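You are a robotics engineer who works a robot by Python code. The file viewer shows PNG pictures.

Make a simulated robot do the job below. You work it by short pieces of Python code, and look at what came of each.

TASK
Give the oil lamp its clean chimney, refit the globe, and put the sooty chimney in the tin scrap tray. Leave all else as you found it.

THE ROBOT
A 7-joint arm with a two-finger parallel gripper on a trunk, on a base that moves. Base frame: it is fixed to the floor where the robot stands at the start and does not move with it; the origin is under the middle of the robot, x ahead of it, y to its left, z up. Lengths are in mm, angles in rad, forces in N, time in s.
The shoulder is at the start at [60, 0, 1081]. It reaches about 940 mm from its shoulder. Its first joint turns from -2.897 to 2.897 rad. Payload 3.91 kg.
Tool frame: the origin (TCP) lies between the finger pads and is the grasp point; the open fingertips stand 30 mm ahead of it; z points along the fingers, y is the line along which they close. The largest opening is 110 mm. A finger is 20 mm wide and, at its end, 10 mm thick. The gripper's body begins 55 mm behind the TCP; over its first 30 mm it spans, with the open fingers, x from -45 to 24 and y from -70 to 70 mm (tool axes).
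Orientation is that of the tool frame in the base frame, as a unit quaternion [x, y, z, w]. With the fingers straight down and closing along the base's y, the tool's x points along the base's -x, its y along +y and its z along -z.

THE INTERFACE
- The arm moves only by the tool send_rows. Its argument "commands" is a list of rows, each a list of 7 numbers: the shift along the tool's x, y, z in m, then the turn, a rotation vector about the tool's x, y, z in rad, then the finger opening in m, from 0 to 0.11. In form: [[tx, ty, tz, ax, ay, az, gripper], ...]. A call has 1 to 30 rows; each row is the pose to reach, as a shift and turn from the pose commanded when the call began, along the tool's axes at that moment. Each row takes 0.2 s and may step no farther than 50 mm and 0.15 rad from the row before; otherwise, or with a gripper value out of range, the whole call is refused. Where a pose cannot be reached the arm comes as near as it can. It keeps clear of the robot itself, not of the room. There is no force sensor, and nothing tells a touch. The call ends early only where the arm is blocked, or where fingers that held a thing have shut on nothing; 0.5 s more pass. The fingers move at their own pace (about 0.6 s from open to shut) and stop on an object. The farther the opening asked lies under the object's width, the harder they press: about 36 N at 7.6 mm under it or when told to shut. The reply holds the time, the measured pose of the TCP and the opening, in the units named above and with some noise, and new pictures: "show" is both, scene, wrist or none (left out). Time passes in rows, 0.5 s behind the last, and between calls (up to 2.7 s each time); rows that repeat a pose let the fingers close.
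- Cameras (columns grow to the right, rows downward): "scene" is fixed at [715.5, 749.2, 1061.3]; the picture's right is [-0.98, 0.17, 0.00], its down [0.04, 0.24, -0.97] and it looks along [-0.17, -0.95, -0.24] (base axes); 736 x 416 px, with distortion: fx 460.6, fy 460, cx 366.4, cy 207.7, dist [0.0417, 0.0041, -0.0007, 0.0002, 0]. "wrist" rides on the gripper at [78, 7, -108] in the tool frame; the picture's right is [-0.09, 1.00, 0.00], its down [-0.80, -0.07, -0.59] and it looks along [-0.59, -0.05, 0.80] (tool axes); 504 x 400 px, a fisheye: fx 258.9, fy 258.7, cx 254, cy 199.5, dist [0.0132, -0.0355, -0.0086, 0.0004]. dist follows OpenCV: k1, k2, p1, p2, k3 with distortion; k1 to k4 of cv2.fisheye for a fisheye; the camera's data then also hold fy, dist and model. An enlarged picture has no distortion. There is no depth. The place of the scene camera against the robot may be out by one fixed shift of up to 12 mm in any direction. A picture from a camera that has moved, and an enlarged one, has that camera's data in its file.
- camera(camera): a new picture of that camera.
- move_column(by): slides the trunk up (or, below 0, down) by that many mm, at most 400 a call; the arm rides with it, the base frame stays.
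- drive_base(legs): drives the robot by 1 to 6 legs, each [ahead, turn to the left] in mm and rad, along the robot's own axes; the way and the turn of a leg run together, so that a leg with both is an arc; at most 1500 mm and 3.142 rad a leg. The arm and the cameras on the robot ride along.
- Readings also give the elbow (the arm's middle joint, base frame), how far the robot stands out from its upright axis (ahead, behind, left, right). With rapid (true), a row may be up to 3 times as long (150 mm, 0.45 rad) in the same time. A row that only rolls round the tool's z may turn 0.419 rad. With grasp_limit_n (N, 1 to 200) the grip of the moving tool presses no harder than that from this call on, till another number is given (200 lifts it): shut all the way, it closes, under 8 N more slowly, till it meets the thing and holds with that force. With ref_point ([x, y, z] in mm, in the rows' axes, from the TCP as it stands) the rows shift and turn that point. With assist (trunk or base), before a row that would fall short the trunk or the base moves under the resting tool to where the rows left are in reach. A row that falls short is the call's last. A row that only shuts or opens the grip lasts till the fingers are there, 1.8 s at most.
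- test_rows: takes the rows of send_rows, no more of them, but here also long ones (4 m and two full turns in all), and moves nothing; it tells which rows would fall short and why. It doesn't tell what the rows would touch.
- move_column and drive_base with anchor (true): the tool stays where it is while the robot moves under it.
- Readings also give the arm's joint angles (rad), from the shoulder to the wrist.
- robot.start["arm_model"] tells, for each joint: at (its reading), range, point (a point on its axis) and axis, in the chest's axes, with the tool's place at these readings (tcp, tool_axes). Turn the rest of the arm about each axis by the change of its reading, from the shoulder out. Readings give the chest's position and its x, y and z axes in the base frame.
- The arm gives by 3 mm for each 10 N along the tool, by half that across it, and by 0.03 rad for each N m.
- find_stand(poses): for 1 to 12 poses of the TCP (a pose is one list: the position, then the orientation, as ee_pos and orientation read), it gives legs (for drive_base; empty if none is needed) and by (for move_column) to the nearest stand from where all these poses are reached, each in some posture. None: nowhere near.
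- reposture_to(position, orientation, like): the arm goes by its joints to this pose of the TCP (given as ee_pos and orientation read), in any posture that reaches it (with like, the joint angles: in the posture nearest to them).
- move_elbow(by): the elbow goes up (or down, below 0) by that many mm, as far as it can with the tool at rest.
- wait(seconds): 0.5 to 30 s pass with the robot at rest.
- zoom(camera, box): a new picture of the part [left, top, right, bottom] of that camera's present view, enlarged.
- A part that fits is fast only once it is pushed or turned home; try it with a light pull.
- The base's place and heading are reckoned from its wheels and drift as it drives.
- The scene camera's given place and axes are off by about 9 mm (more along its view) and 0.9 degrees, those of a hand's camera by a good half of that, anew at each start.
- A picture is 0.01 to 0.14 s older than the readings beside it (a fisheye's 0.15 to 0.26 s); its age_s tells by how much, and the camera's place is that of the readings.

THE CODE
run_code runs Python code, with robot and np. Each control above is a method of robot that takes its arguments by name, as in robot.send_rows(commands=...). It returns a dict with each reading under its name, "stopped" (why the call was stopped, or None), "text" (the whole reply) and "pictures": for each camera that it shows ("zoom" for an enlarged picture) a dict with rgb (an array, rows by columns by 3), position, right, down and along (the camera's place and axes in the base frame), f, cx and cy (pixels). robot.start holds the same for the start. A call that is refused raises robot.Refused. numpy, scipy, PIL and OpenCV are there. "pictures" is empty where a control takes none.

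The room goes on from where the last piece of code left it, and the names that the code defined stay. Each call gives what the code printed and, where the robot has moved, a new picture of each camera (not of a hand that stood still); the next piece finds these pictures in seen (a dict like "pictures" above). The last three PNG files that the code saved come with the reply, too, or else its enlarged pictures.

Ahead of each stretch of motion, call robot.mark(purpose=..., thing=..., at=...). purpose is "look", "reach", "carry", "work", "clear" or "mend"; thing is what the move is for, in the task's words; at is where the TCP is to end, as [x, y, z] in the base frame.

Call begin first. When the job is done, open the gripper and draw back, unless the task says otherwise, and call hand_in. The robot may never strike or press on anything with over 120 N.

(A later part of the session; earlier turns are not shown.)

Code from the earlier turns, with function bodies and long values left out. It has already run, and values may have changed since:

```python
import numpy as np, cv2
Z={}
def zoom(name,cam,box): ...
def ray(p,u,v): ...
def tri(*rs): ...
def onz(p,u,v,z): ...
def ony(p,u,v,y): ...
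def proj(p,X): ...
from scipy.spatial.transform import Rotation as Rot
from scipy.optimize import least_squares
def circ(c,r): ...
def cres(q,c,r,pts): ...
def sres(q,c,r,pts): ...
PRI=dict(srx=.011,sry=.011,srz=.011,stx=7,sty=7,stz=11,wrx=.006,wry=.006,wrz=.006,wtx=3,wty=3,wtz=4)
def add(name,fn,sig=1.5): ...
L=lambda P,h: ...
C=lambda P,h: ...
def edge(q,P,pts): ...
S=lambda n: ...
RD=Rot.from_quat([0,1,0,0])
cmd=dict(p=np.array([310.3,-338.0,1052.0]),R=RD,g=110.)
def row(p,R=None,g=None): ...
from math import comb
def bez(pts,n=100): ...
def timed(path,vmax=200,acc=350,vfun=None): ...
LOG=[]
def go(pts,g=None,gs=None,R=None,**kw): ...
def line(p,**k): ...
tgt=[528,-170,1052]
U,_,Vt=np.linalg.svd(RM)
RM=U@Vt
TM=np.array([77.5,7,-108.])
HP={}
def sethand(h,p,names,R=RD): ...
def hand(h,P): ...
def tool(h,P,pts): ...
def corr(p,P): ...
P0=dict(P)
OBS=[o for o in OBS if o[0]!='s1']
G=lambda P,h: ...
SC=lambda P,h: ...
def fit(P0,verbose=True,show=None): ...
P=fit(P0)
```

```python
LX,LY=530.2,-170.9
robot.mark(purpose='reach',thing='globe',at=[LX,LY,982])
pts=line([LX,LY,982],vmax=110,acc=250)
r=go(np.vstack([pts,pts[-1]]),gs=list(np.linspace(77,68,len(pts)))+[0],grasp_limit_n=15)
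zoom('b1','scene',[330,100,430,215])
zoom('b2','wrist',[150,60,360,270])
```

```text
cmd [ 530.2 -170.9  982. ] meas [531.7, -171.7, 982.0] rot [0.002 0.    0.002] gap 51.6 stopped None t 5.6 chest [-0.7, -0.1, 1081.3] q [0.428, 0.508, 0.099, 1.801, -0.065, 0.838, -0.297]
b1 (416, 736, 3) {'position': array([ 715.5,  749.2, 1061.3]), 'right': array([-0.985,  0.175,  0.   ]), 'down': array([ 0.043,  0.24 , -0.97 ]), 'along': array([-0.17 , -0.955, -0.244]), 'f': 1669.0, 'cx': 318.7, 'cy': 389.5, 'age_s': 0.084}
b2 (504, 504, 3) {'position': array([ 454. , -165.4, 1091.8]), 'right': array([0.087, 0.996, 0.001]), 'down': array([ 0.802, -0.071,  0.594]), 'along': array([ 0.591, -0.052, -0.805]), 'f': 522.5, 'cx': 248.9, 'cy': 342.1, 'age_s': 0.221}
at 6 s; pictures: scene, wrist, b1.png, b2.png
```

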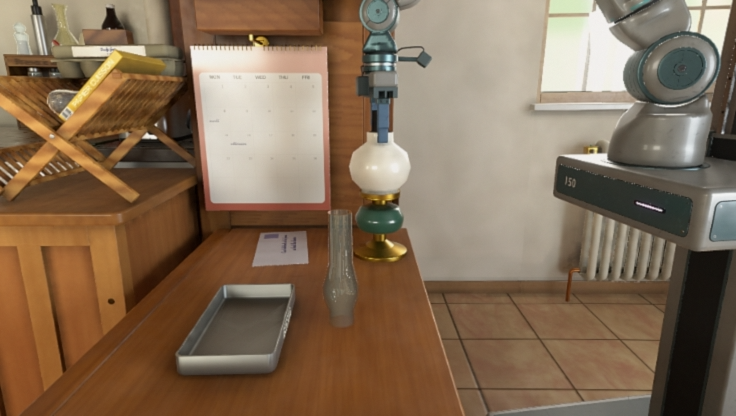

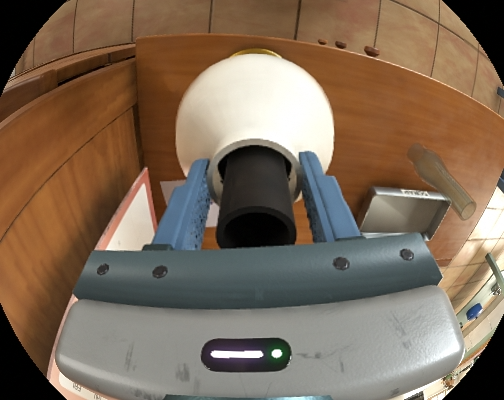

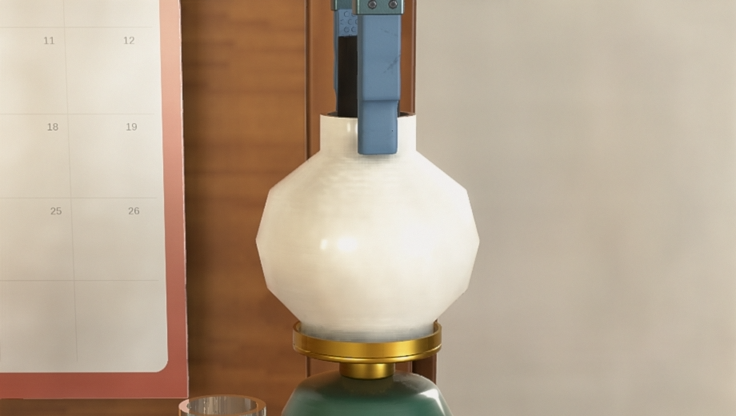

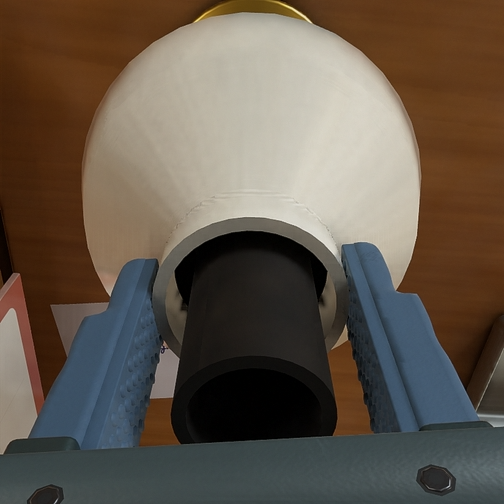

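```python
GX,GY=575,-20
robot.mark(purpose='carry',thing='globe',at=[GX,GY,854])
pts=line([LX,LY,1172],vmax=150,acc=300,vfun=lambda p:40+(p[2]-982)*1.5)
print(robot.test_rows(commands=[row(p) for p in pts])['text'])
r=go(pts)
zoom('c1','scene',[320,20,440,130])
zoom('c2','scene',[330,100,430,215])
zoom('c3','scene',[340,160,420,215])
```

```text
every row is in reach
cmd [ 530.2 -170.9 1172. ] meas [529.6, -171.7, 1172.0] rot [0.002 0.    0.   ] gap 51.6 stopped None t 8.0 chest [-0.6, -0.2, 1081.3] q [0.429, 0.312, 0.103, 1.52, -0.033, 1.312, -0.323]
c1 (416, 736, 3) {'position': array([ 715.5,  749.2, 1061.3]), 'right': array([-0.985,  0.175,  0.   ]), 'down': array([ 0.043,  0.24 , -0.97 ]), 'along': array([-0.17 , -0.955, -0.244]), 'f': 1758.5, 'cx': 316.2, 'cy': 712.0, 'age_s': 0.09}
c2 (416, 736, 3) {'position': array([ 715.5,  749.2, 1061.3]), 'right': array([-0.985,  0.175,  0.   ]), 'down': array([ 0.043,  0.24 , -0.97 ]), 'along': array([-0.17 , -0.955, -0.244]), 'f': 1669.0, 'cx': 318.7, 'cy': 389.5, 'age_s': 0.09}
c3 (416, 736, 3) {'position': array([ 715.5,  749.2, 1061.3]), 'right': array([-0.985,  0.175,  0.   ]), 'down': array([ 0.043,  0.24 , -0.97 ]), 'along': array([-0.17 , -0.955, -0.244]), 'f': 3481.2, 'cx': 264.9, 'cy': 360.8, 'age_s': 0.09}
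at 8 s; pictures: scene, wrist, c1.png, c2.png, c3.png
```

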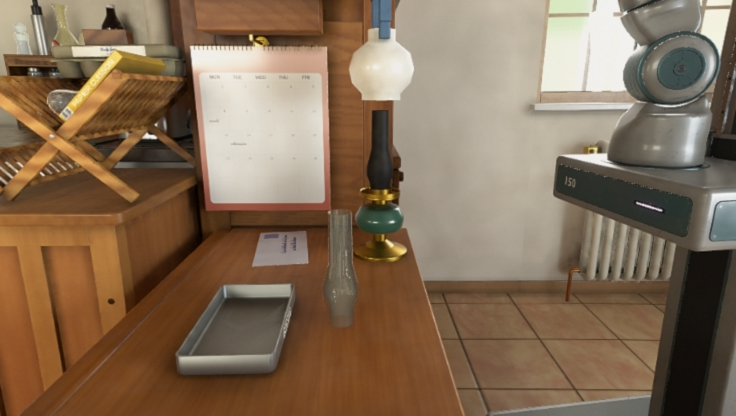

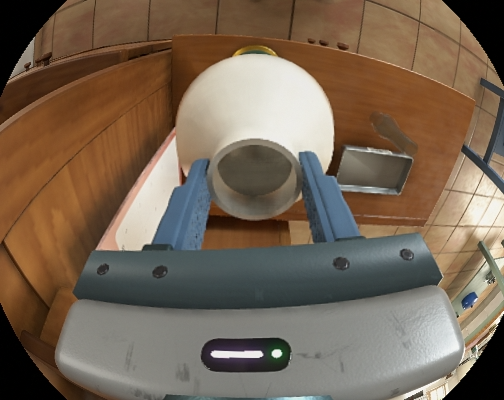

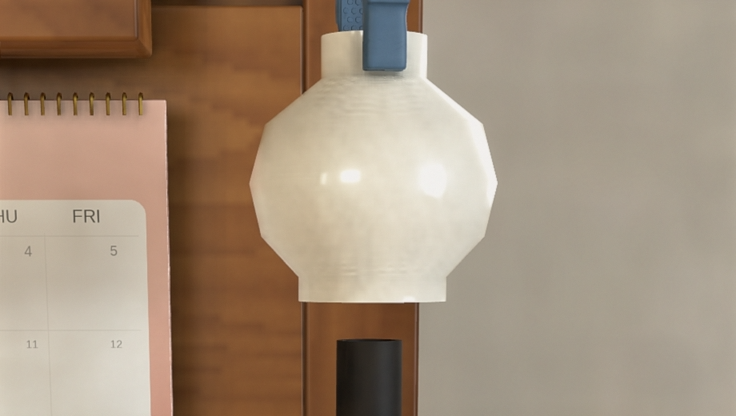

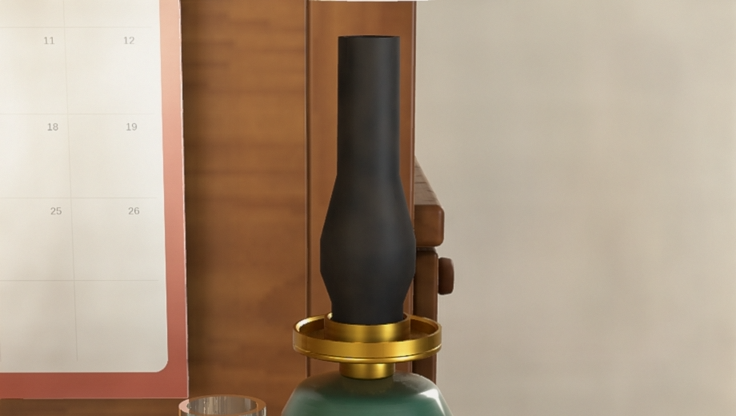

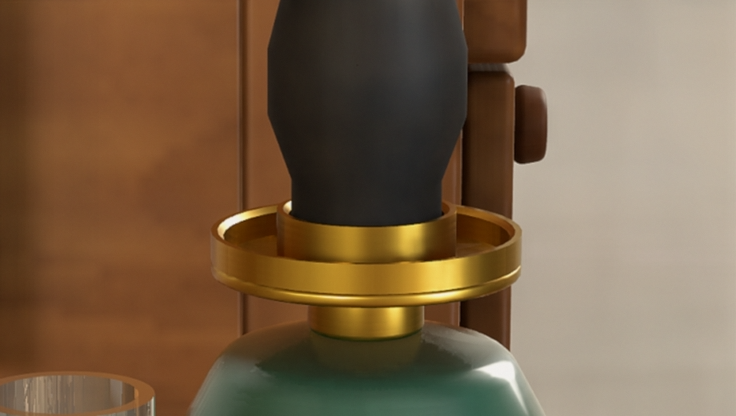

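```python
def plane(n,u,v,c):
    # hit of a pixel's ray with the upright plane through c that faces the scene camera
    o,d=ray(S(n),u,v);nn=np.array([c[0]-o[0],c[1]-o[1],0]);nn/=np.linalg.norm(nn)
    X=o+d*((np.array([c[0],c[1],0])-o)@nn)/(d@nn);t=np.array([-nn[1],nn[0],0])
    return np.array([(X-np.array([c[0],c[1],0]))@t,X[2]])
def span(n,a,b,c,label=''):
    A,B=plane(n,*a,c),plane(n,*b,c);print(label,'off %.1f z %.1f width %.1f'%((A[0]+B[0])/2,(A[1]+B[1])/2,abs(A[0]-B[0])))
c=(LX,LY)
span('c1',(299,301.5),(446,301.5),c,'globe bottom')
span('c1',(249,183),(498,183),c,'globe mid')
span('c1',(321,35),(428,35),c,'globe top')
span('c1',(336,340),(402,340),c,'chim top')
span('c3',(211,231),(523,231),c,'ring outer')
span('c3',(217,231),(517,231),c,'ring inner')
span('c3',(276,209),(457,209),c,'collar outer')
span('c3',(283,209),(450,209),c,'collar inner')
span('c3',(291,200),(442,200),c,'chim foot')
span('c3',(267,80),(468,80),c,'chim bulge')
span('c3',(212,272),(521,272),c,'plate')
Z['c0']=seen['wrist'];sethand('h2',[530,-171.2,1172],['c0'])
zoom('c4','wrist',[325,100,435,210]);Z['c4']['hand']='h2'
```

```text
globe bottom off -1.8 z 1032.3 width 76.1
globe mid off -1.8 z 1091.2 width 126.8
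globe top off -1.9 z 1162.0 width 53.4
chim top off -0.1 z 1012.8 width 34.4
ring outer off -0.5 z 849.4 width 85.7
ring inner off -0.5 z 849.4 width 82.4
collar outer off -0.3 z 855.6 width 49.7
collar inner off -0.3 z 855.6 width 45.8
chim foot off -0.3 z 858.1 width 41.4
chim bulge off -0.4 z 891.5 width 54.6
plate off -0.4 z 837.9 width 85.2
c4 (504, 504, 3) {'position': array([ 452.2, -162.8, 1279.8]), 'right': array([ 0.088,  0.996, -0.001]), 'down': array([ 0.803, -0.07 ,  0.592]), 'along': array([ 0.589, -0.053, -0.806]), 'f': 800.2, 'cx': -225.1, 'cy': 432.8, 'age_s': 0.227}
at 8 s; pictures: c4.png
```

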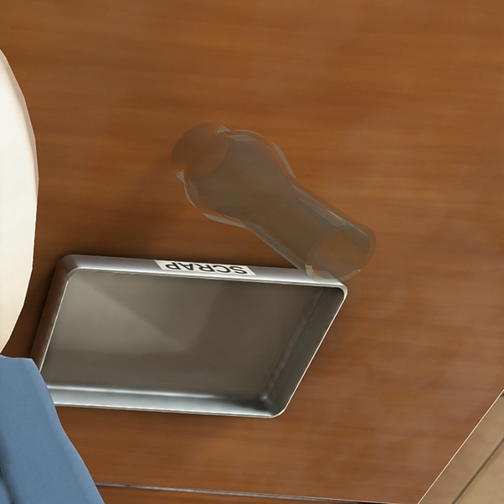

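```python
path=np.vstack([bez([cmd['p'],[560,-70,1188],[GX,GY,1160],[GX,GY,1050],[GX,GY,950]]),bez([[GX,GY,950],[GX,GY,851.5]])])
for p in path[:100:10]: print(np.round(p),round(np.hypot(p[0]-LX,p[1]-LY)),round(p[2]-140))
pts=timed(path,vmax=190,acc=320,vfun=lambda p:18+(p[2]-851.5)*2.2)
print(len(pts),robot.test_rows(commands=[row(p) for p in pts])['text'])
r=go(pts)
zoom('d1','scene',[300,190,440,310])
zoom('d2','wrist',[150,40,360,250])
```

```text
[ 530. -171. 1172.] 0 1032
[ 541. -133. 1176.] 39 1036
[ 551. -102. 1173.] 72 1033
[ 558.  -76. 1164.] 99 1024
[ 564.  -56. 1148.] 120 1008
[ 569.  -41. 1126.] 135 986
[ 572.  -31. 1098.] 146 958
[ 574.  -25. 1064.] 153 924
[ 575.  -21. 1027.] 156 887
[575. -20. 987.] 157 847
17 every row is in reach
cmd [575.  -20.  851.5] meas [576.7, -20.3, 854.3] rot [0.002 0.    0.   ] gap 51.7 stopped None t 11.6 chest [-0.7, -0.2, 1081.1] q [0.143, 0.768, 0.134, 1.787, -0.166, 0.599, 0.091]
d1 (416, 736, 3) {'position': array([ 715.5,  749.2, 1061.3]), 'right': array([-0.985,  0.175,  0.   ]), 'down': array([ 0.043,  0.24 , -0.97 ]), 'along': array([-0.17 , -0.955, -0.244]), 'f': 1597.6, 'cx': 355.5, 'cy': 61.3, 'age_s': 0.099}
d2 (504, 504, 3) {'position': array([498.6, -14.2, 962.4]), 'right': array([ 0.086,  0.996, -0.001]), 'down': array([ 0.802, -0.069,  0.593]), 'along': array([ 0.591, -0.052, -0.805]), 'f': 500.6, 'cx': 248.9, 'cy': 391.2, 'age_s': 0.202}
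at 12 s; pictures: scene, wrist, d1.png, d2.png
```

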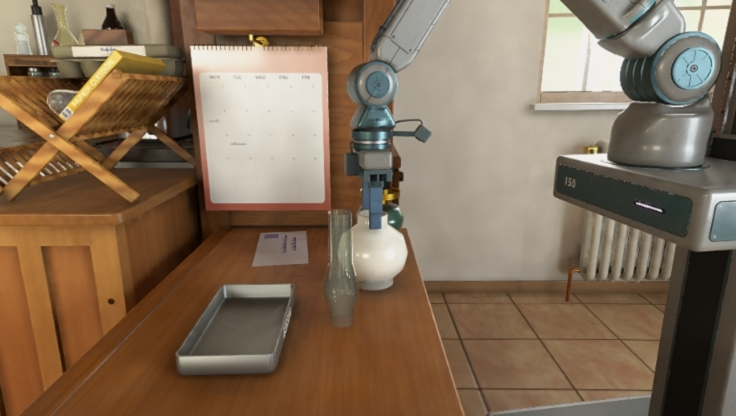

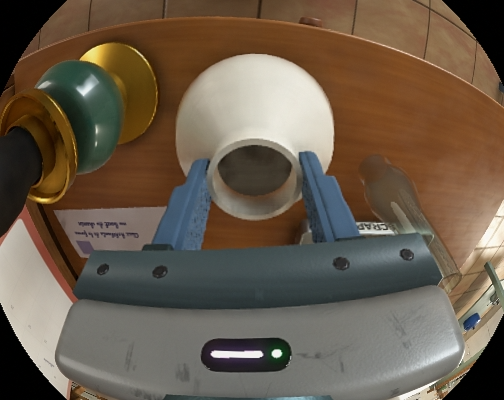

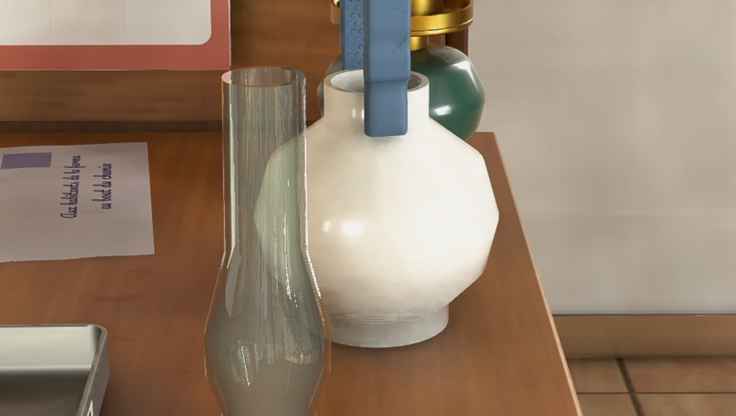

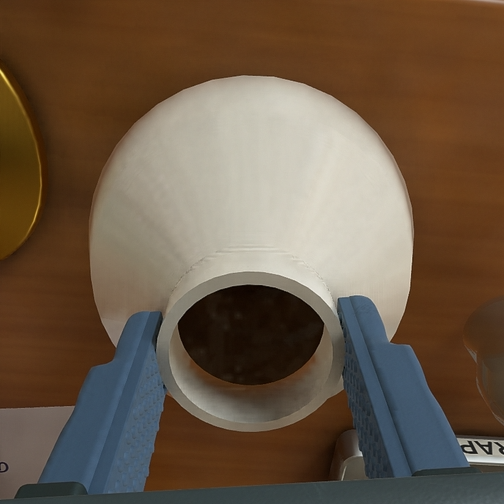

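```python
Z['d0']=seen['wrist']
zoom('d3','wrist',[0,70,130,220]);zoom('d4','wrist',[350,145,480,300])
sethand('h3',[575.3,-20.2,853.8],['d0','d2','d3','d4'])
robot.mark(purpose='clear',thing='globe',at=[GX,GY,900])
go([cmd['p']],g=72)
robot.mark(purpose='reach',thing='sooty chimney',at=[LX,LY,985])
path=np.vstack([bez([cmd['p'],[GX,GY,890]]),bez([[GX,GY,890],[GX,GY,1040],[560,-70,1095],[LX,LY,1110],[LX,LY,1048]]),bez([[LX,LY,1048],[LX,LY,985]])])
for p in path[100:200:10]: print(np.round(p),'near finger y',round(p[1]-50),'tip z',round(p[2]-30))
pts=timed(path,vmax=190,acc=320,vfun=lambda p:110 if p[1]<-130 else 190)
r=go(pts,gs=[72 if p[1]>-30 else 60 for p in pts])
zoom('e1','scene',[330,100,430,215])
zoom('e2','wrist',[150,40,360,250])
```

```text
d3 (504, 504, 3) {'position': array([498.6, -14.2, 962.4]), 'right': array([ 0.086,  0.996, -0.001]), 'down': array([ 0.802, -0.069,  0.593]), 'along': array([ 0.591, -0.052, -0.805]), 'f': 221.5, 'cx': 474.9, 'cy': 474.9, 'age_s': 0.202}
d4 (504, 504, 3) {'position': array([498.6, -14.2, 962.4]), 'right': array([ 0.086,  0.996, -0.001]), 'down': array([ 0.802, -0.069,  0.593]), 'along': array([ 0.591, -0.052, -0.805]), 'f': 514.0, 'cx': -200.3, 'cy': 173.6, 'age_s': 0.202}
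cmd [575.  -20.  851.5] meas [575.1, -21.9, 851.9] rot [0.002 0.    0.   ] gap 71.5 stopped None t 12.2 chest [-0.8, -0.1, 1081.0] q [0.141, 0.77, 0.133, 1.791, -0.166, 0.592, 0.091]
[575. -20. 890.] near finger y -70 tip z 860
[574. -23. 945.] near finger y -73 tip z 915
[571. -32. 990.] near finger y -82 tip z 960
[ 567.  -46. 1025.] near finger y -96 tip z 995
[ 562.  -65. 1051.] near finger y -115 tip z 1021
[ 555.  -87. 1070.] near finger y -137 tip z 1040
[ 548. -110. 1081.] near finger y -160 tip z 1051
[ 541. -133. 1084.] near finger y -183 tip z 1054
[ 536. -153. 1080.] near finger y -203 tip z 1050
[ 532. -166. 1067.] near finger y -216 tip z 1037
cmd [ 530.2 -170.9  985. ] meas [531.0, -169.6, 986.3] rot [0.    0.004 0.   ] gap 59.6 stopped None t 15.9 chest [-0.7, -0.1, 1081.0] q [0.459, 0.506, 0.143, 1.798, -0.093, 0.848, -0.272]
e1 (416, 736, 3) {'position': array([ 715.5,  749.2, 1061.3]), 'right': array([-0.985,  0.175,  0.   ]), 'down': array([ 0.043,  0.24 , -0.97 ]), 'along': array([-0.17 , -0.955, -0.244]), 'f': 1669.0, 'cx': 318.7, 'cy': 389.5, 'age_s': 0.076}
e2 (504, 504, 3) {'position': array([ 454.8, -163.7, 1094.8]), 'right': array([0.088, 0.996, 0.002]), 'down': array([ 0.803, -0.072,  0.592]), 'along': array([ 0.589, -0.051, -0.806]), 'f': 500.6, 'cx': 248.9, 'cy': 391.2, 'age_s': 0.213}
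at 16 s; pictures: scene, wrist, d4.png, e1.png, e2.png
```

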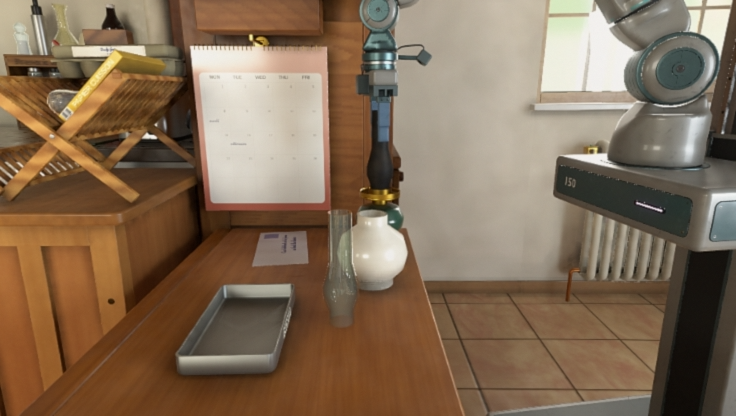

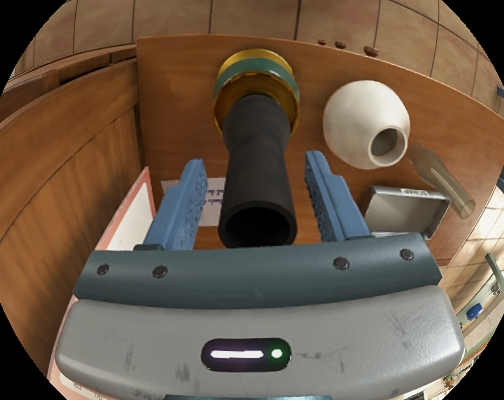

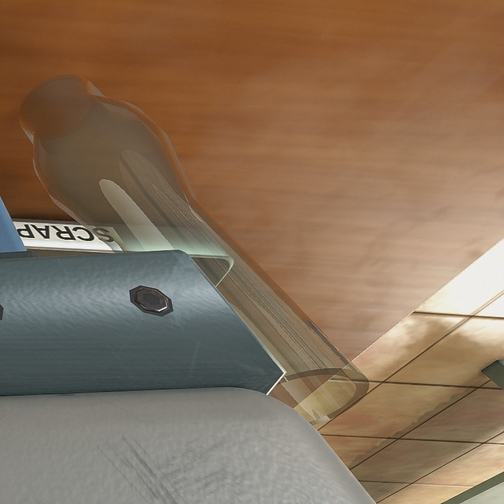

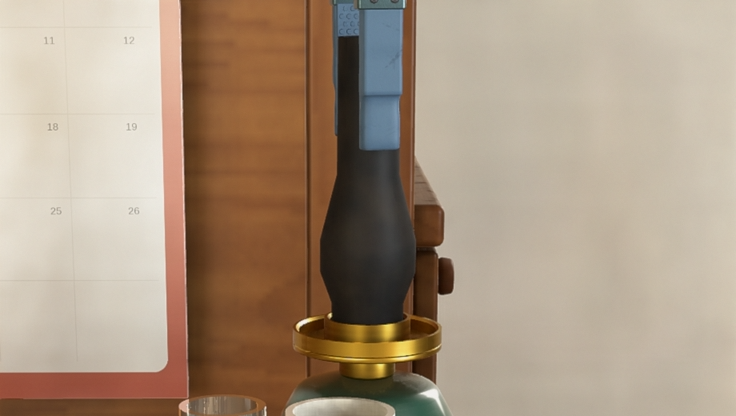

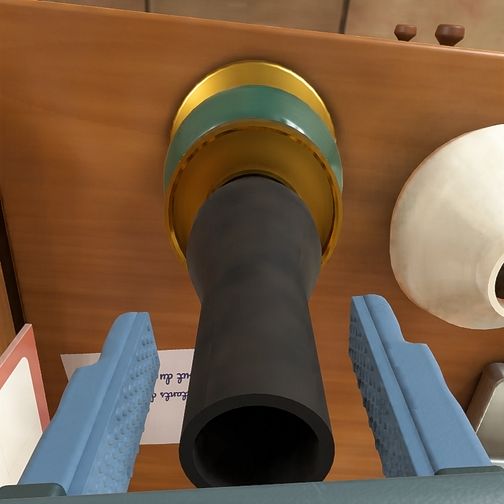

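```python
go([cmd['p']],g=0,grasp_limit_n=15)
zoom('e3','wrist',[195,40,315,160]);zoom('e4','scene',[330,100,430,215])
robot.mark(purpose='carry',thing='sooty chimney',at=[775,80,860])
r=go(line([LX,LY,1045],vmax=110,acc=300,vfun=lambda p:30+(p[2]-985)*2))
zoom('f1','scene',[340,150,420,215])
zoom('f2','wrist',[350,150,470,260])
zoom('f3','scene',[330,70,430,215])
```

```text
cmd [ 530.2 -170.9  985. ] meas [531.3, -169.5, 985.8] rot [0.    0.004 0.   ] gap 33.7 stopped None t 17.7 chest [-0.8, -0.2, 1081.0] q [0.457, 0.508, 0.143, 1.798, -0.094, 0.848, -0.271]
e3 (504, 504, 3) {'position': array([ 455.1, -163.7, 1094.4]), 'right': array([0.087, 0.996, 0.002]), 'down': array([ 0.803, -0.072,  0.592]), 'along': array([ 0.589, -0.05 , -0.806]), 'f': 880.2, 'cx': 247.7, 'cy': 639.4, 'age_s': 0.217}
e4 (416, 736, 3) {'position': array([ 715.5,  749.2, 1061.3]), 'right': array([-0.985,  0.175,  0.   ]), 'down': array([ 0.043,  0.24 , -0.97 ]), 'along': array([-0.17 , -0.955, -0.244]), 'f': 1669.0, 'cx': 318.7, 'cy': 389.5, 'age_s': 0.08}
cmd [ 530.2 -170.9 1045. ] meas [531.9, -172.2, 1046.1] rot [0.    0.004 0.   ] gap 33.7 stopped None t 19.3 chest [-0.6, -0.3, 1081.0] q [0.464, 0.422, 0.15, 1.733, -0.073, 0.995, -0.288]
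f1 (416, 736, 3) {'position': array([ 715.5,  749.2, 1061.3]), 'right': array([-0.985,  0.175,  0.   ]), 'down': array([ 0.043,  0.24 , -0.97 ]), 'along': array([-0.17 , -0.955, -0.244]), 'f': 2948.9, 'cx': 280.7, 'cy': 369.3, 'age_s': 0.084}
f2 (504, 504, 3) {'position': array([ 455.2, -165.2, 1154.6]), 'right': array([0.087, 0.996, 0.002]), 'down': array([ 0.803, -0.072,  0.591]), 'along': array([ 0.589, -0.05 , -0.807]), 'f': 650.3, 'cx': -252.7, 'cy': 231.5, 'age_s': 0.221}
f3 (416, 736, 3) {'position': array([ 715.5,  749.2, 1061.3]), 'right': array([-0.985,  0.175,  0.   ]), 'down': array([ 0.043,  0.24 , -0.97 ]), 'along': array([-0.17 , -0.955, -0.244]), 'f': 1325.7, 'cx': 328.8, 'cy': 394.9, 'age_s': 0.084}
at 19 s; pictures: scene, wrist, f1.png, f2.png, f3.png
```

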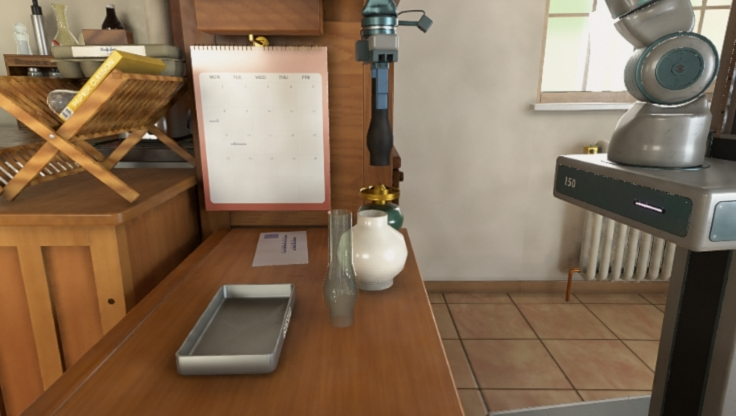

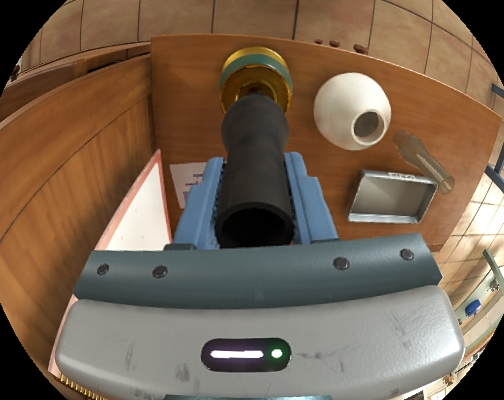

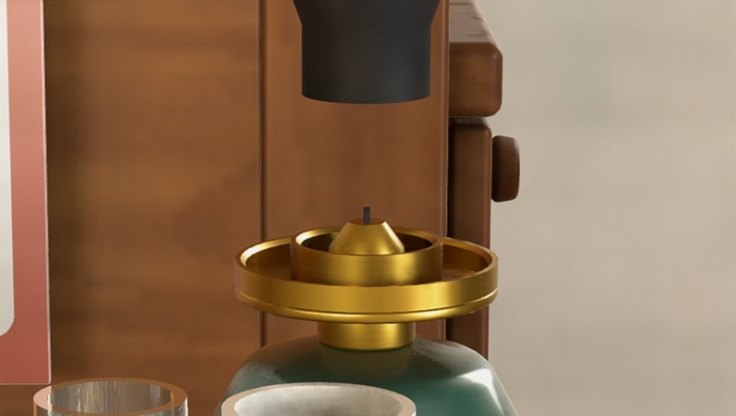

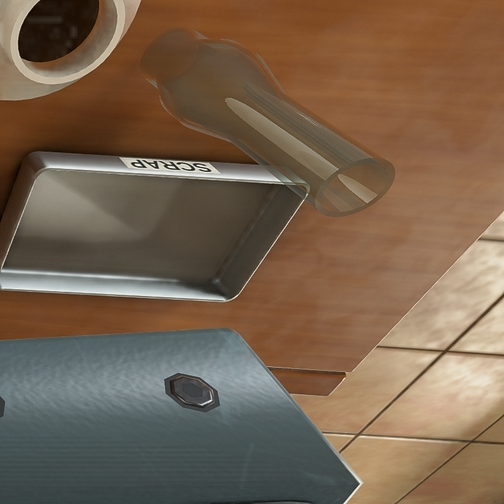

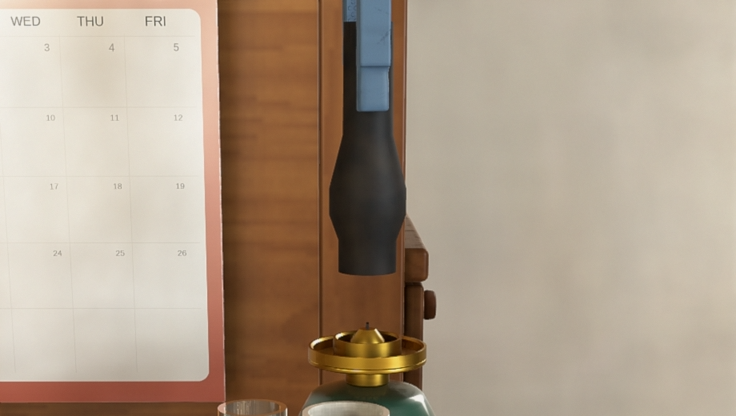

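```python
zoom('f4','wrist',[210,40,300,130]);Z['f0']=seen['wrist']
sethand('h4',[530.8,-171.1,1045.5],['f0','f2','f4'],R=Rot.from_rotvec([0,0.002,0])*RD)
span('f1',(301.5,93),(430.5,93),c,'chim bottom')
span('f1',(290,241),(443,241),c,'collar outer')
span('f1',(363,207),(370,207),c,'wick')
for a,b in [((538,79),(38,167)),((473,300),(309,186)),((166,303),(232,299)),((315,81),(-3,286))]:
    print(tri(ray(S('z3'),*a),ray(S('f2'),*b)))
print('chim top',tri(ray(S('z2'),338.5,49),ray(S('f2'),355.5,187)))
print('chim bot',tri(ray(S('z2'),342,362),ray(S('d4'),60,107)))
print('globe top',onz(S('f2'),60,30,843))
TX,TY=776,82
path=np.vstack([bez([cmd['p'],[640,-120,1050],[750,30,1020],[TX,TY,980],[TX,TY,915]]),bez([[TX,TY,915],[TX,TY,859]])])
for p in path[:100:10]: print(np.round(p),'globe',round(np.hypot(p[0]-GX,p[1]-GY)),'clean',round(np.hypot(p[0]-648,p[1]-113)),'bottom',round(p[2]-144),'reach',round(np.linalg.norm(p+[-60,0,205-1081])))
pts=timed(path,vmax=180,acc=320,vfun=lambda p:15+(p[2]-859)*2.0)
print(len(pts),robot.test_rows(commands=[row(p) for p in pts])['text'])
```

```text
f4 (504, 504, 3) {'position': array([ 455.2, -165.2, 1154.6]), 'right': array([0.087, 0.996, 0.002]), 'down': array([ 0.803, -0.072,  0.591]), 'along': array([ 0.589, -0.05 , -0.807]), 'f': 1135.2, 'cx': 246.5, 'cy': 815.7, 'age_s': 0.221}
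chim bottom off 0.2 z 903.9 width 41.3
collar outer off -0.2 z 855.5 width 49.6
wick off -0.2 z 866.8 width 2.3
(array([715.411,  25.6  , 739.64 ]), [np.float64(0.9553052140651361), np.float64(0.9553052140652392)])
(array([746.931, 229.193, 740.838]), [np.float64(0.5412378731420845), np.float64(0.5412378731422818)])
(array([860.698, 211.954, 741.007]), [np.float64(0.7925055998762287), np.float64(0.7925055998763357)])
(array([828.536,  10.947, 741.264]), [np.float64(0.6441520659831772), np.float64(0.6441520659832812)])
chim top (array([647.846, 115.036, 884.755]), [np.float64(0.4905918127295782), np.float64(0.4905918127294991)])
chim bot (array([647.777, 115.51 , 713.203]), [np.float64(1.5829168405427985), np.float64(1.582916840542714)])
globe top [571.99  -24.631 843.   ]
[ 530. -171. 1045.] globe 157 clean 307 bottom 901 reach 528
[ 574. -145. 1045.] globe 125 clean 268 bottom 901 reach 560
[ 616. -112. 1041.] globe 101 clean 227 bottom 897 reach 591
[ 655.  -74. 1034.] globe 97 clean 188 bottom 890 reach 620
[ 689.  -37. 1024.] globe 116 clean 156 bottom 880 reach 648
[ 718.   -2. 1012.] globe 144 clean 135 bottom 868 reach 672
[741.  28. 997.] globe 173 clean 126 bottom 853 reach 692
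[758.  52. 980.] globe 197 clean 125 bottom 836 reach 707
[769.  70. 960.] globe 213 clean 128 bottom 816 reach 717
[775.  79. 937.] globe 223 clean 131 bottom 793 reach 722
19 every row is in reach
at 19 s; pictures: scene, wrist, f4.png
```

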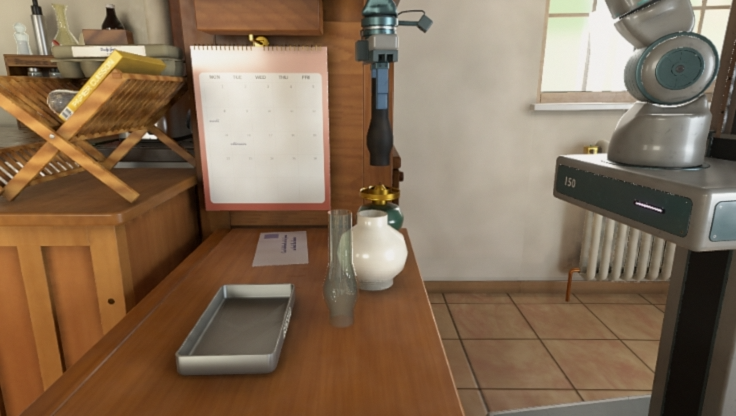

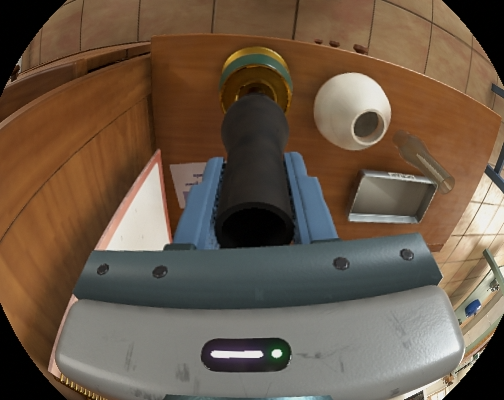

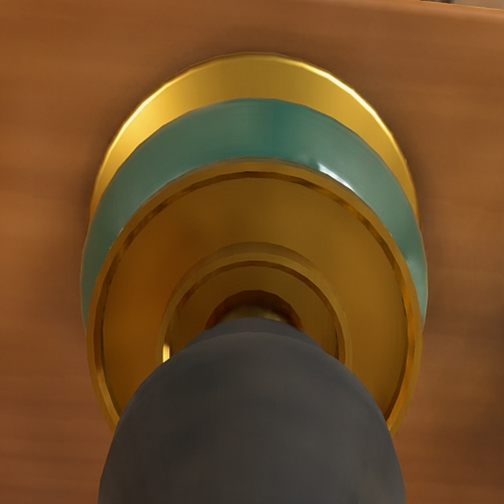

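```python
TX,TY=774,80
robot.mark(purpose='carry',thing='sooty chimney',at=[TX,TY,858.5])
path=np.vstack([bez([cmd['p'],[640,-120,1050],[750,30,1020],[TX,TY,980],[TX,TY,915]]),bez([[TX,TY,915],[TX,TY,858.5]])])
pts=timed(path,vmax=180,acc=320,vfun=lambda p:12+(p[2]-858.5)*2.0)
r=go(pts)
zoom('g1','scene',[190,190,330,350])
zoom('g2','wrist',[190,20,320,150])
zoom('g3','scene',[215,275,305,340])
```

```text
cmd [774.   80.  858.5] meas [773.5, 79.6, 860.4] rot [ 0.    -0.004 -0.002] gap 33.7 stopped None t 23.3 chest [-0.9, -0.1, 1081.1] q [-0.072, 1.295, 0.131, 0.621, -0.134, 1.225, 0.154]
g1 (416, 736, 3) {'position': array([ 715.5,  749.2, 1061.3]), 'right': array([-0.985,  0.175,  0.   ]), 'down': array([ 0.043,  0.24 , -0.97 ]), 'along': array([-0.17 , -0.955, -0.244]), 'f': 1200.0, 'cx': 643.7, 'cy': 46.1, 'age_s': 0.094}
g2 (504, 504, 3) {'position': array([696. ,  86.9, 968.8]), 'right': array([0.088, 0.996, 0.002]), 'down': array([ 0.8  , -0.071,  0.596]), 'along': array([ 0.594, -0.051, -0.803]), 'f': 754.1, 'cx': 248.1, 'cy': 649.8, 'age_s': 0.23}
g3 (416, 736, 3) {'position': array([ 715.5,  749.2, 1061.3]), 'right': array([-0.985,  0.175,  0.   ]), 'down': array([ 0.043,  0.24 , -0.97 ]), 'along': array([-0.17 , -0.955, -0.244]), 'f': 2948.9, 'cx': 1046.0, 'cy': -429.5, 'age_s': 0.094}
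at 23 s; pictures: scene, wrist, g1.png, g2.png, g3.png
```

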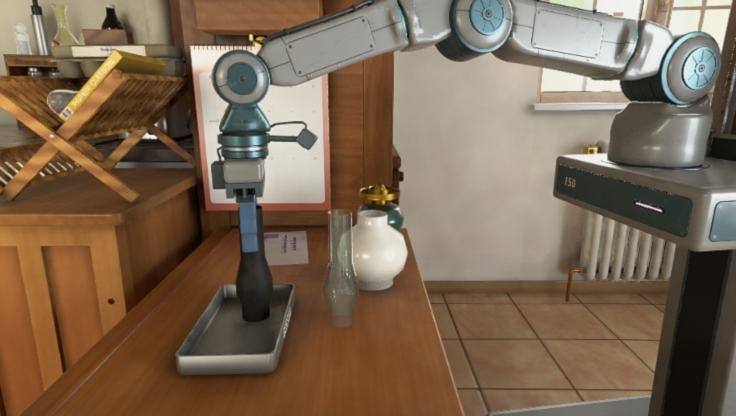

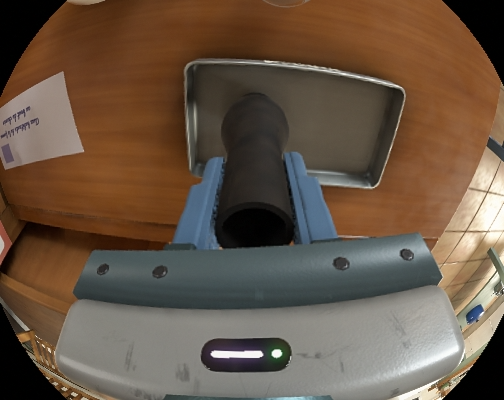

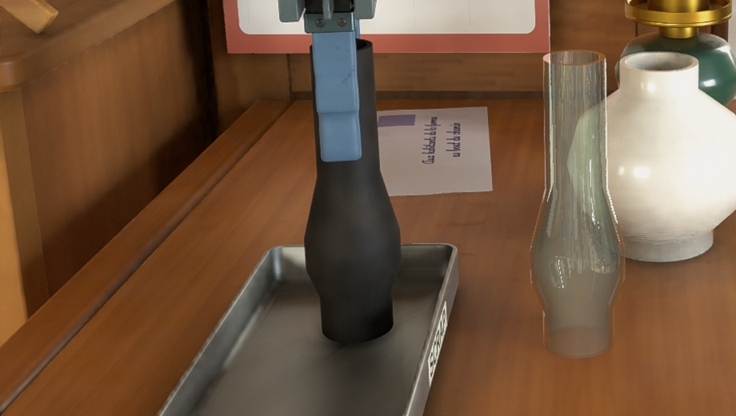

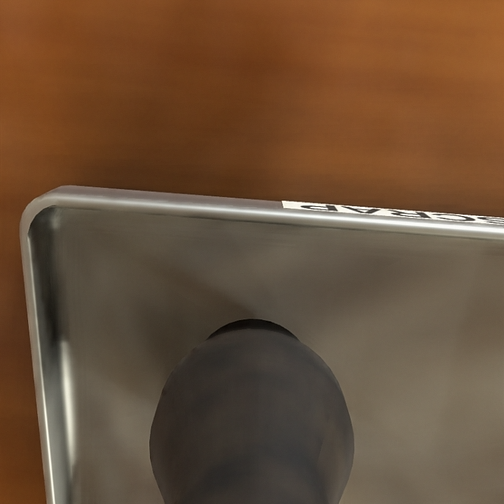

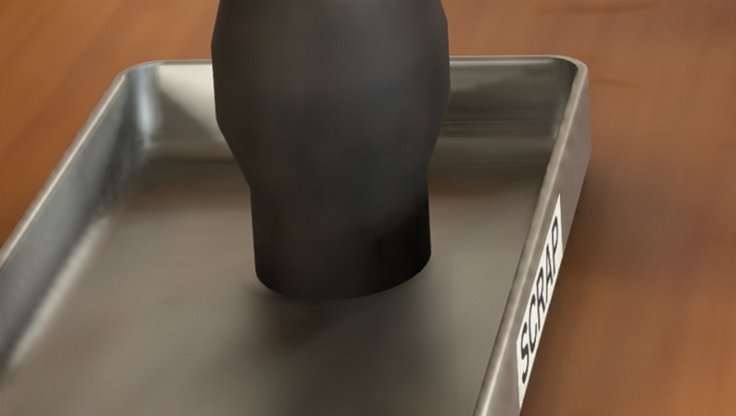

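```python
q=S('g3')
r_=least_squares(lambda x:cres(q,(x[0],TY,x[1]),20.6,[(255,268),(431,255),(330,299.5),(280,294),(400,285)]),[774,717]);print(r_.x,r_.fun)
q=S('d1')
r_=least_squares(lambda x:cres(q,(x[0],-20,x[1]),38,[(448,316),(378,347.5),(335,342),(430,338)]),[575,714]);print('globe foot',r_.x,r_.fun)
q=S('g1')
r_=least_squares(lambda x:cres(q,(x[0],114.5,x[1]),20.3,[(545,340),(610,338),(578,358)]),[648,714]);print('clean foot',r_.x,r_.fun)
print('tray floor far edge',ony(S('g3'),180,160,13),ony(S('g3'),500,156,25))
AM=robot.start['arm_model']
def fk(qs,chest):
    R=Rot.identity();t=np.zeros(3)
    for a,p,ax,qq in zip(AM['at'],AM['point'],AM['axis'],qs):
        ax=np.array(ax)/np.linalg.norm(ax);Ri=Rot.from_rotvec(ax*(qq-a));p=np.array(p)
        t=t+R.apply(p-Ri.apply(p));R=R*Ri
    return R.apply(AM['tcp'])+t+np.array(chest)
for l in LOG: print(l['ee_pos'],fk(l['joint angles'],l['chest position']))
```

```text
[775.323 717.462] [ 0.552  0.276 -0.88   0.127  0.824]
globe foot [574.73  714.554] [-0.108  0.006 -0.16   0.14 ]
clean foot [649.098 713.206] [-1.577 -1.574 -1.376]
tray floor far edge [820.22   13.    715.202] [738.42   25.    714.902]
[527.8, -170.2, 1053.0] [ 527.868 -169.95  1053.443]
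[531.7, -171.7, 982.0] [ 530.076 -172.924  983.463]
[529.6, -171.7, 1172.0] [ 529.021 -171.559 1173.299]
[576.7, -20.3, 854.3] [575.005 -22.236 855.222]
[575.1, -21.9, 851.9] [573.999 -21.266 853.16 ]
[531.0, -169.6, 986.3] [ 530.394 -171.617  986.015]
[531.3, -169.5, 985.8] [ 530.424 -170.839  985.019]
[531.9, -172.2, 1046.1] [ 530.988 -171.364 1047.653]
[773.5, 79.6, 860.4] [773.975  79.05  862.369]
at 23 s; pictures: none, as the robot has not moved
```

```python
CX,CY=648.2,114.3
robot.mark(purpose='clear',thing='sooty chimney',at=[TX,TY,900])
go([cmd['p']],g=62)
robot.mark(purpose='reach',thing='clean chimney',at=[CX,CY,857])
path=np.vstack([bez([cmd['p'],[TX,TY,935],[745,82,965],[690,110,965],[CX,CY,960],[CX,CY,900]]),bez([[CX,CY,900],[CX,CY,857]])])
pts=timed(path,vmax=150,acc=300)
print(np.round(pts));print(robot.test_rows(commands=[row(p) for p in pts])['text'])
r=go(pts)
zoom('h1','scene',[270,190,410,340])
zoom('h2','wrist',[150,60,360,270])
```

```text
cmd [774.   80.  858.5] meas [773.7, 79.5, 858.7] rot [ 0.    -0.004 -0.002] gap 61.8 stopped None t 23.9 chest [-0.8, -0.1, 1081.0] q [-0.072, 1.299, 0.131, 0.62, -0.134, 1.225, 0.154]
[[774.  80. 864.]
 [773.  80. 881.]
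 [767.  81. 907.]
 [754.  85. 932.]
 [732.  91. 949.]
 [705. 100. 955.]
 [678. 108. 951.]
 [656. 113. 934.]
 [648. 114. 906.]
 [648. 114. 879.]
 [648. 114. 863.]
 [648. 114. 857.]]
every row is in reach
cmd [648.2 114.3 857. ] meas [648.8, 112.8, 858.9] rot [ 0.    -0.002 -0.002] gap 61.8 stopped None t 26.6 chest [-0.6, -0.1, 1081.4] q [-0.101, 0.916, 0.14, 1.442, -0.157, 0.791, 0.297]
h1 (416, 736, 3) {'position': array([ 715.5,  749.2, 1061.3]), 'right': array([-0.985,  0.175,  0.   ]), 'down': array([ 0.043,  0.24 , -0.97 ]), 'along': array([-0.17 , -0.955, -0.244]), 'f': 1278.9, 'cx': 440.9, 'cy': 49.1, 'age_s': 0.069}
h2 (504, 504, 3) {'position': array([570.2, 119.2, 966.8]), 'right': array([ 0.088,  0.996, -0.   ]), 'down': array([ 0.799, -0.071,  0.597]), 'along': array([ 0.594, -0.053, -0.803]), 'f': 522.5, 'cx': 248.9, 'cy': 342.1, 'age_s': 0.205}
at 27 s; pictures: scene, wrist, h1.png, h2.png
```

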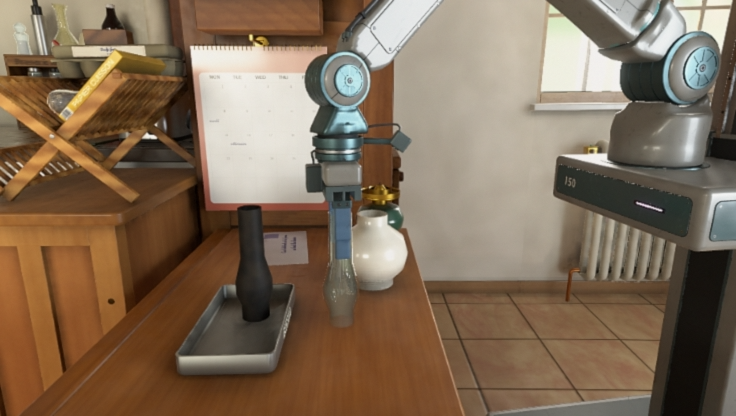

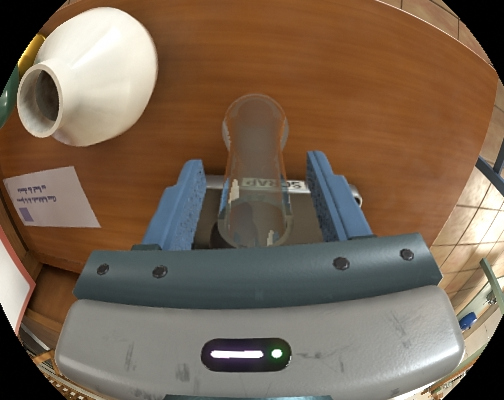

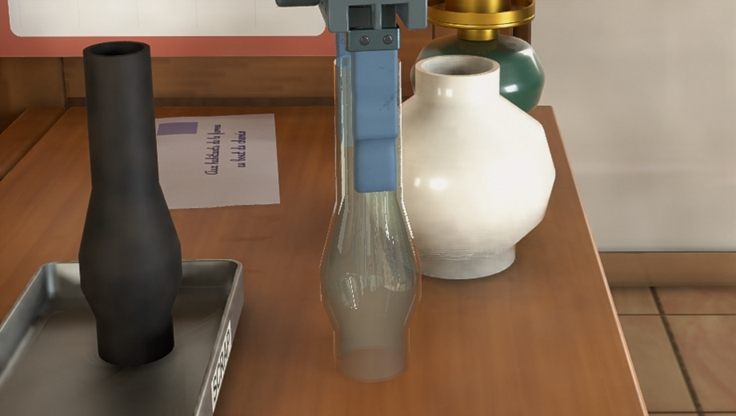

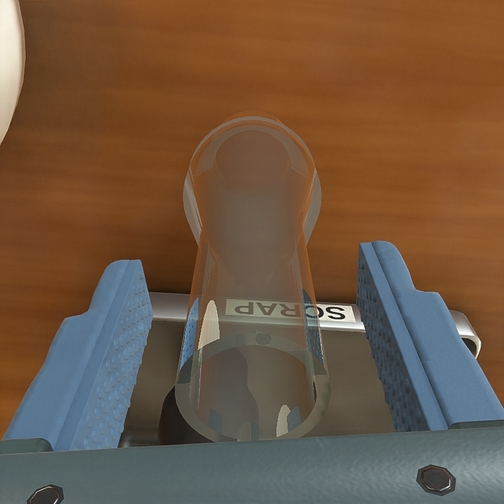

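```python
path=np.vstack([bez([cmd['p'],[CX,CY,1010],[648,100,1090],[555,-110,1075],[LX,LY,1075],[LX,LY,1030]]),bez([[LX,LY,1030],[LX,LY,1012]],20)])
cl=[]
for p in path:
    d=np.hypot(p[0]-GX,p[1]-GY);zb=p[2]-143
    cl.append(min(np.hypot(max(d-27-rg,0),max(zb-zg,0)) for rg,zg in [(63,773),(57,802),(27,844)]))
print('least clearance to the globe',min(cl));assert min(cl)>25
pts=timed(path,vmax=180,acc=320,vfun=lambda p:180 if p[1]>-100 else 30+2.2*np.linalg.norm(p-[LX,LY,1012]))
r=go([cmd['p']],g=0,grasp_limit_n=15)
assert 30<r['finger_gap']<36
robot.mark(purpose='carry',thing='clean chimney',at=[LX,LY,984])
r=go(pts)
zoom('i1','scene',[340,150,420,215])
zoom('i2','wrist',[210,40,300,130])
zoom('i3','scene',[330,70,430,215])
```

```text
least clearance to the globe 58.45382329247151
cmd [648.2 114.3 857. ] meas [648.3, 112.1, 857.1] rot [-0.002 -0.002 -0.002] gap 33.8 stopped None t 28.6 chest [-0.6, -0.1, 1081.4] q [-0.103, 0.918, 0.14, 1.44, -0.157, 0.792, 0.297]
cmd [ 530.2 -170.9 1012. ] meas [530.2, -171.3, 1013.8] rot [-0.002 -0.002 -0.002] gap 33.8 stopped None t 32.6 chest [-0.6, -0.3, 1081.4] q [0.414, 0.459, 0.08, 1.78, -0.045, 0.902, -0.312]
i1 (416, 736, 3) {'position': array([ 715.5,  749.2, 1061.3]), 'right': array([-0.985,  0.175,  0.   ]), 'down': array([ 0.043,  0.24 , -0.97 ]), 'along': array([-0.17 , -0.955, -0.244]), 'f': 2948.9, 'cx': 280.7, 'cy': 369.3, 'age_s': 0.1}
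i2 (504, 504, 3) {'position': array([ 452.9, -164.3, 1120.9]), 'right': array([ 0.087,  0.996, -0.002]), 'down': array([ 0.801, -0.069,  0.595]), 'along': array([ 0.592, -0.053, -0.804]), 'f': 1135.2, 'cx': 246.5, 'cy': 815.7, 'age_s': 0.203}
i3 (416, 736, 3) {'position': array([ 715.5,  749.2, 1061.3]), 'right': array([-0.985,  0.175,  0.   ]), 'down': array([ 0.043,  0.24 , -0.97 ]), 'along': array([-0.17 , -0.955, -0.244]), 'f': 1325.7, 'cx': 328.8, 'cy': 394.9, 'age_s': 0.1}
at 33 s; pictures: scene, wrist, i1.png, i2.png, i3.png
```

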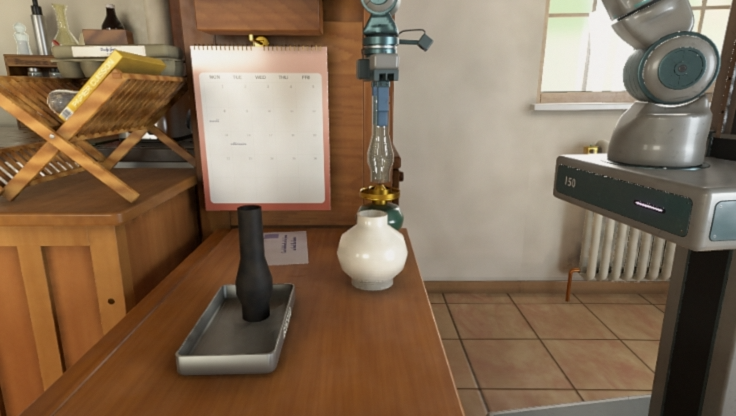

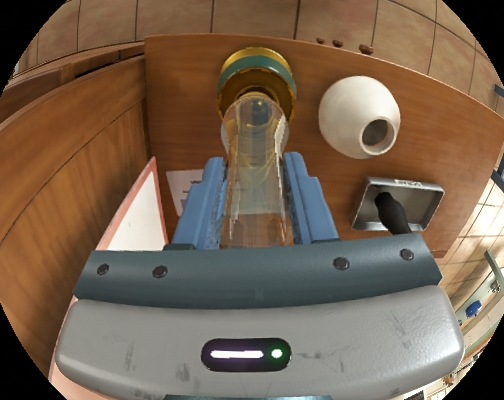

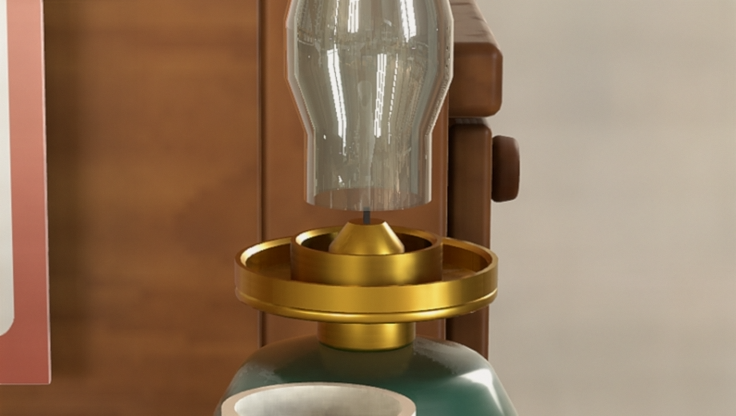

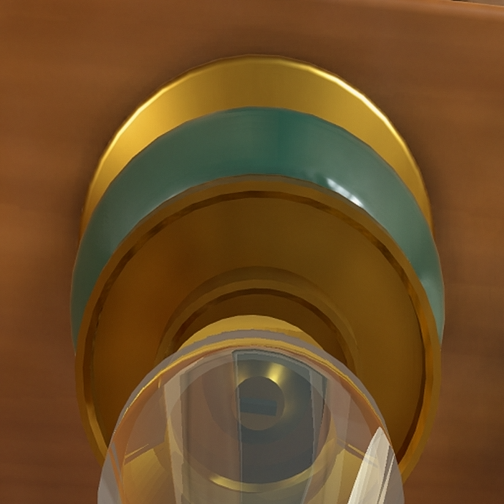

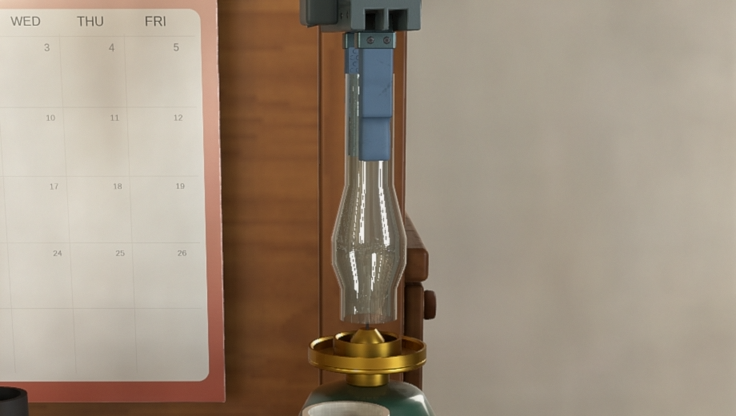

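```python
sethand('h5',[530.2,-171,1012.5],['i2'],R=Rot.from_rotvec([-0.002,-0.001,-0.001])*RD)
def fitc(n,z,r,pts,x0=(530,-171)):
    q=S(n);r_=least_squares(lambda x:cres(q,(x[0],x[1],z),r,pts),list(x0));return r_.x,np.round(r_.fun,1)
print('ring',fitc('i2',849.4,42.85,[(75,370),(442,360),(260,175),(110,252),(403,249)]))
print('wick',onz(S('i2'),260,409,866.8))
print('foot',fitc('i2',870,20.6,[(252,315),(200,331),(305,333),(175,353),(322,347)]))
print('bulge',fitc('i2',903,27.3,[(97,497),(404,495),(118,415),(380,412)]))
print('ref ring',fitc('f4',849.4,42.85,[(87,335),(423,325),(254,157)]))
print('ref bulge',fitc('f4',936,27.3,[(97,497),(403,495),(118,415),(380,412)]))
span('i1',(304,198),(432,198),c,'chim bottom')
span('i1',(290,241),(443,241),c,'collar outer')
span('i3',(345,73),(394,73),c,'chim top')
```

```text
ring (array([ 527.235, -169.724]), array([-2.3, -1.1,  0.6,  0.4, -1. ]))
wick [ 527.371 -169.283  866.8  ]
foot (array([ 527.71 , -171.327]), array([ 0.2, -0.6, -0.5,  0.6,  0.5]))
bulge (array([ 530.012, -171.639]), array([15.7, 16.3,  3.7,  3.1]))
ref ring (array([ 527.437, -170.068]), array([ 0.,  0., -0.]))
ref bulge (array([ 530.239, -171.566]), array([15.5, 15.6,  3.4,  3.2]))
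chim bottom off -0.6 z 869.7 width 41.3
collar outer off -0.2 z 855.5 width 49.6
chim top off -0.6 z 1040.6 width 33.6
at 33 s; pictures: none, as the robot has not moved
```

```python
IX,IY=530.6,-169.3
robot.mark(purpose='carry',thing='clean chimney',at=[IX,IY,982.5])
path=np.vstack([bez([cmd['p'],[IX,IY,1008],[IX,IY,1002]],20),bez([[IX,IY,1002],[IX,IY,982.5]],40)])
r=go(timed(path,vmax=28,acc=150,vfun=lambda p:12+(p[2]-982.5)*2))
zoom('j1','scene',[340,160,420,215])
zoom('j2','wrist',[195,40,315,160])
zoom('j3','scene',[330,100,430,215])
```

```text
cmd [ 530.6 -169.3  982.5] meas [530.8, -169.5, 985.7] rot [-0.002 -0.002  0.   ] gap 33.8 stopped None t 34.1 chest [-1.1, -0.1, 1081.6] q [0.405, 0.501, 0.079, 1.805, -0.051, 0.838, -0.304]
j1 (416, 736, 3) {'position': array([ 715.5,  749.2, 1061.3]), 'right': array([-0.985,  0.175,  0.   ]), 'down': array([ 0.043,  0.24 , -0.97 ]), 'along': array([-0.17 , -0.955, -0.244]), 'f': 3481.2, 'cx': 264.9, 'cy': 360.8, 'age_s': 0.054}
j2 (504, 504, 3) {'position': array([ 454.3, -162.2, 1093.9]), 'right': array([ 0.088,  0.996, -0.   ]), 'down': array([ 0.8  , -0.07 ,  0.596]), 'along': array([ 0.594, -0.053, -0.803]), 'f': 880.2, 'cx': 247.7, 'cy': 639.4, 'age_s': 0.223}
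j3 (416, 736, 3) {'position': array([ 715.5,  749.2, 1061.3]), 'right': array([-0.985,  0.175,  0.   ]), 'down': array([ 0.043,  0.24 , -0.97 ]), 'along': array([-0.17 , -0.955, -0.244]), 'f': 1669.0, 'cx': 318.7, 'cy': 389.5, 'age_s': 0.054}
at 34 s; pictures: scene, wrist, j1.png, j2.png, j3.png
```

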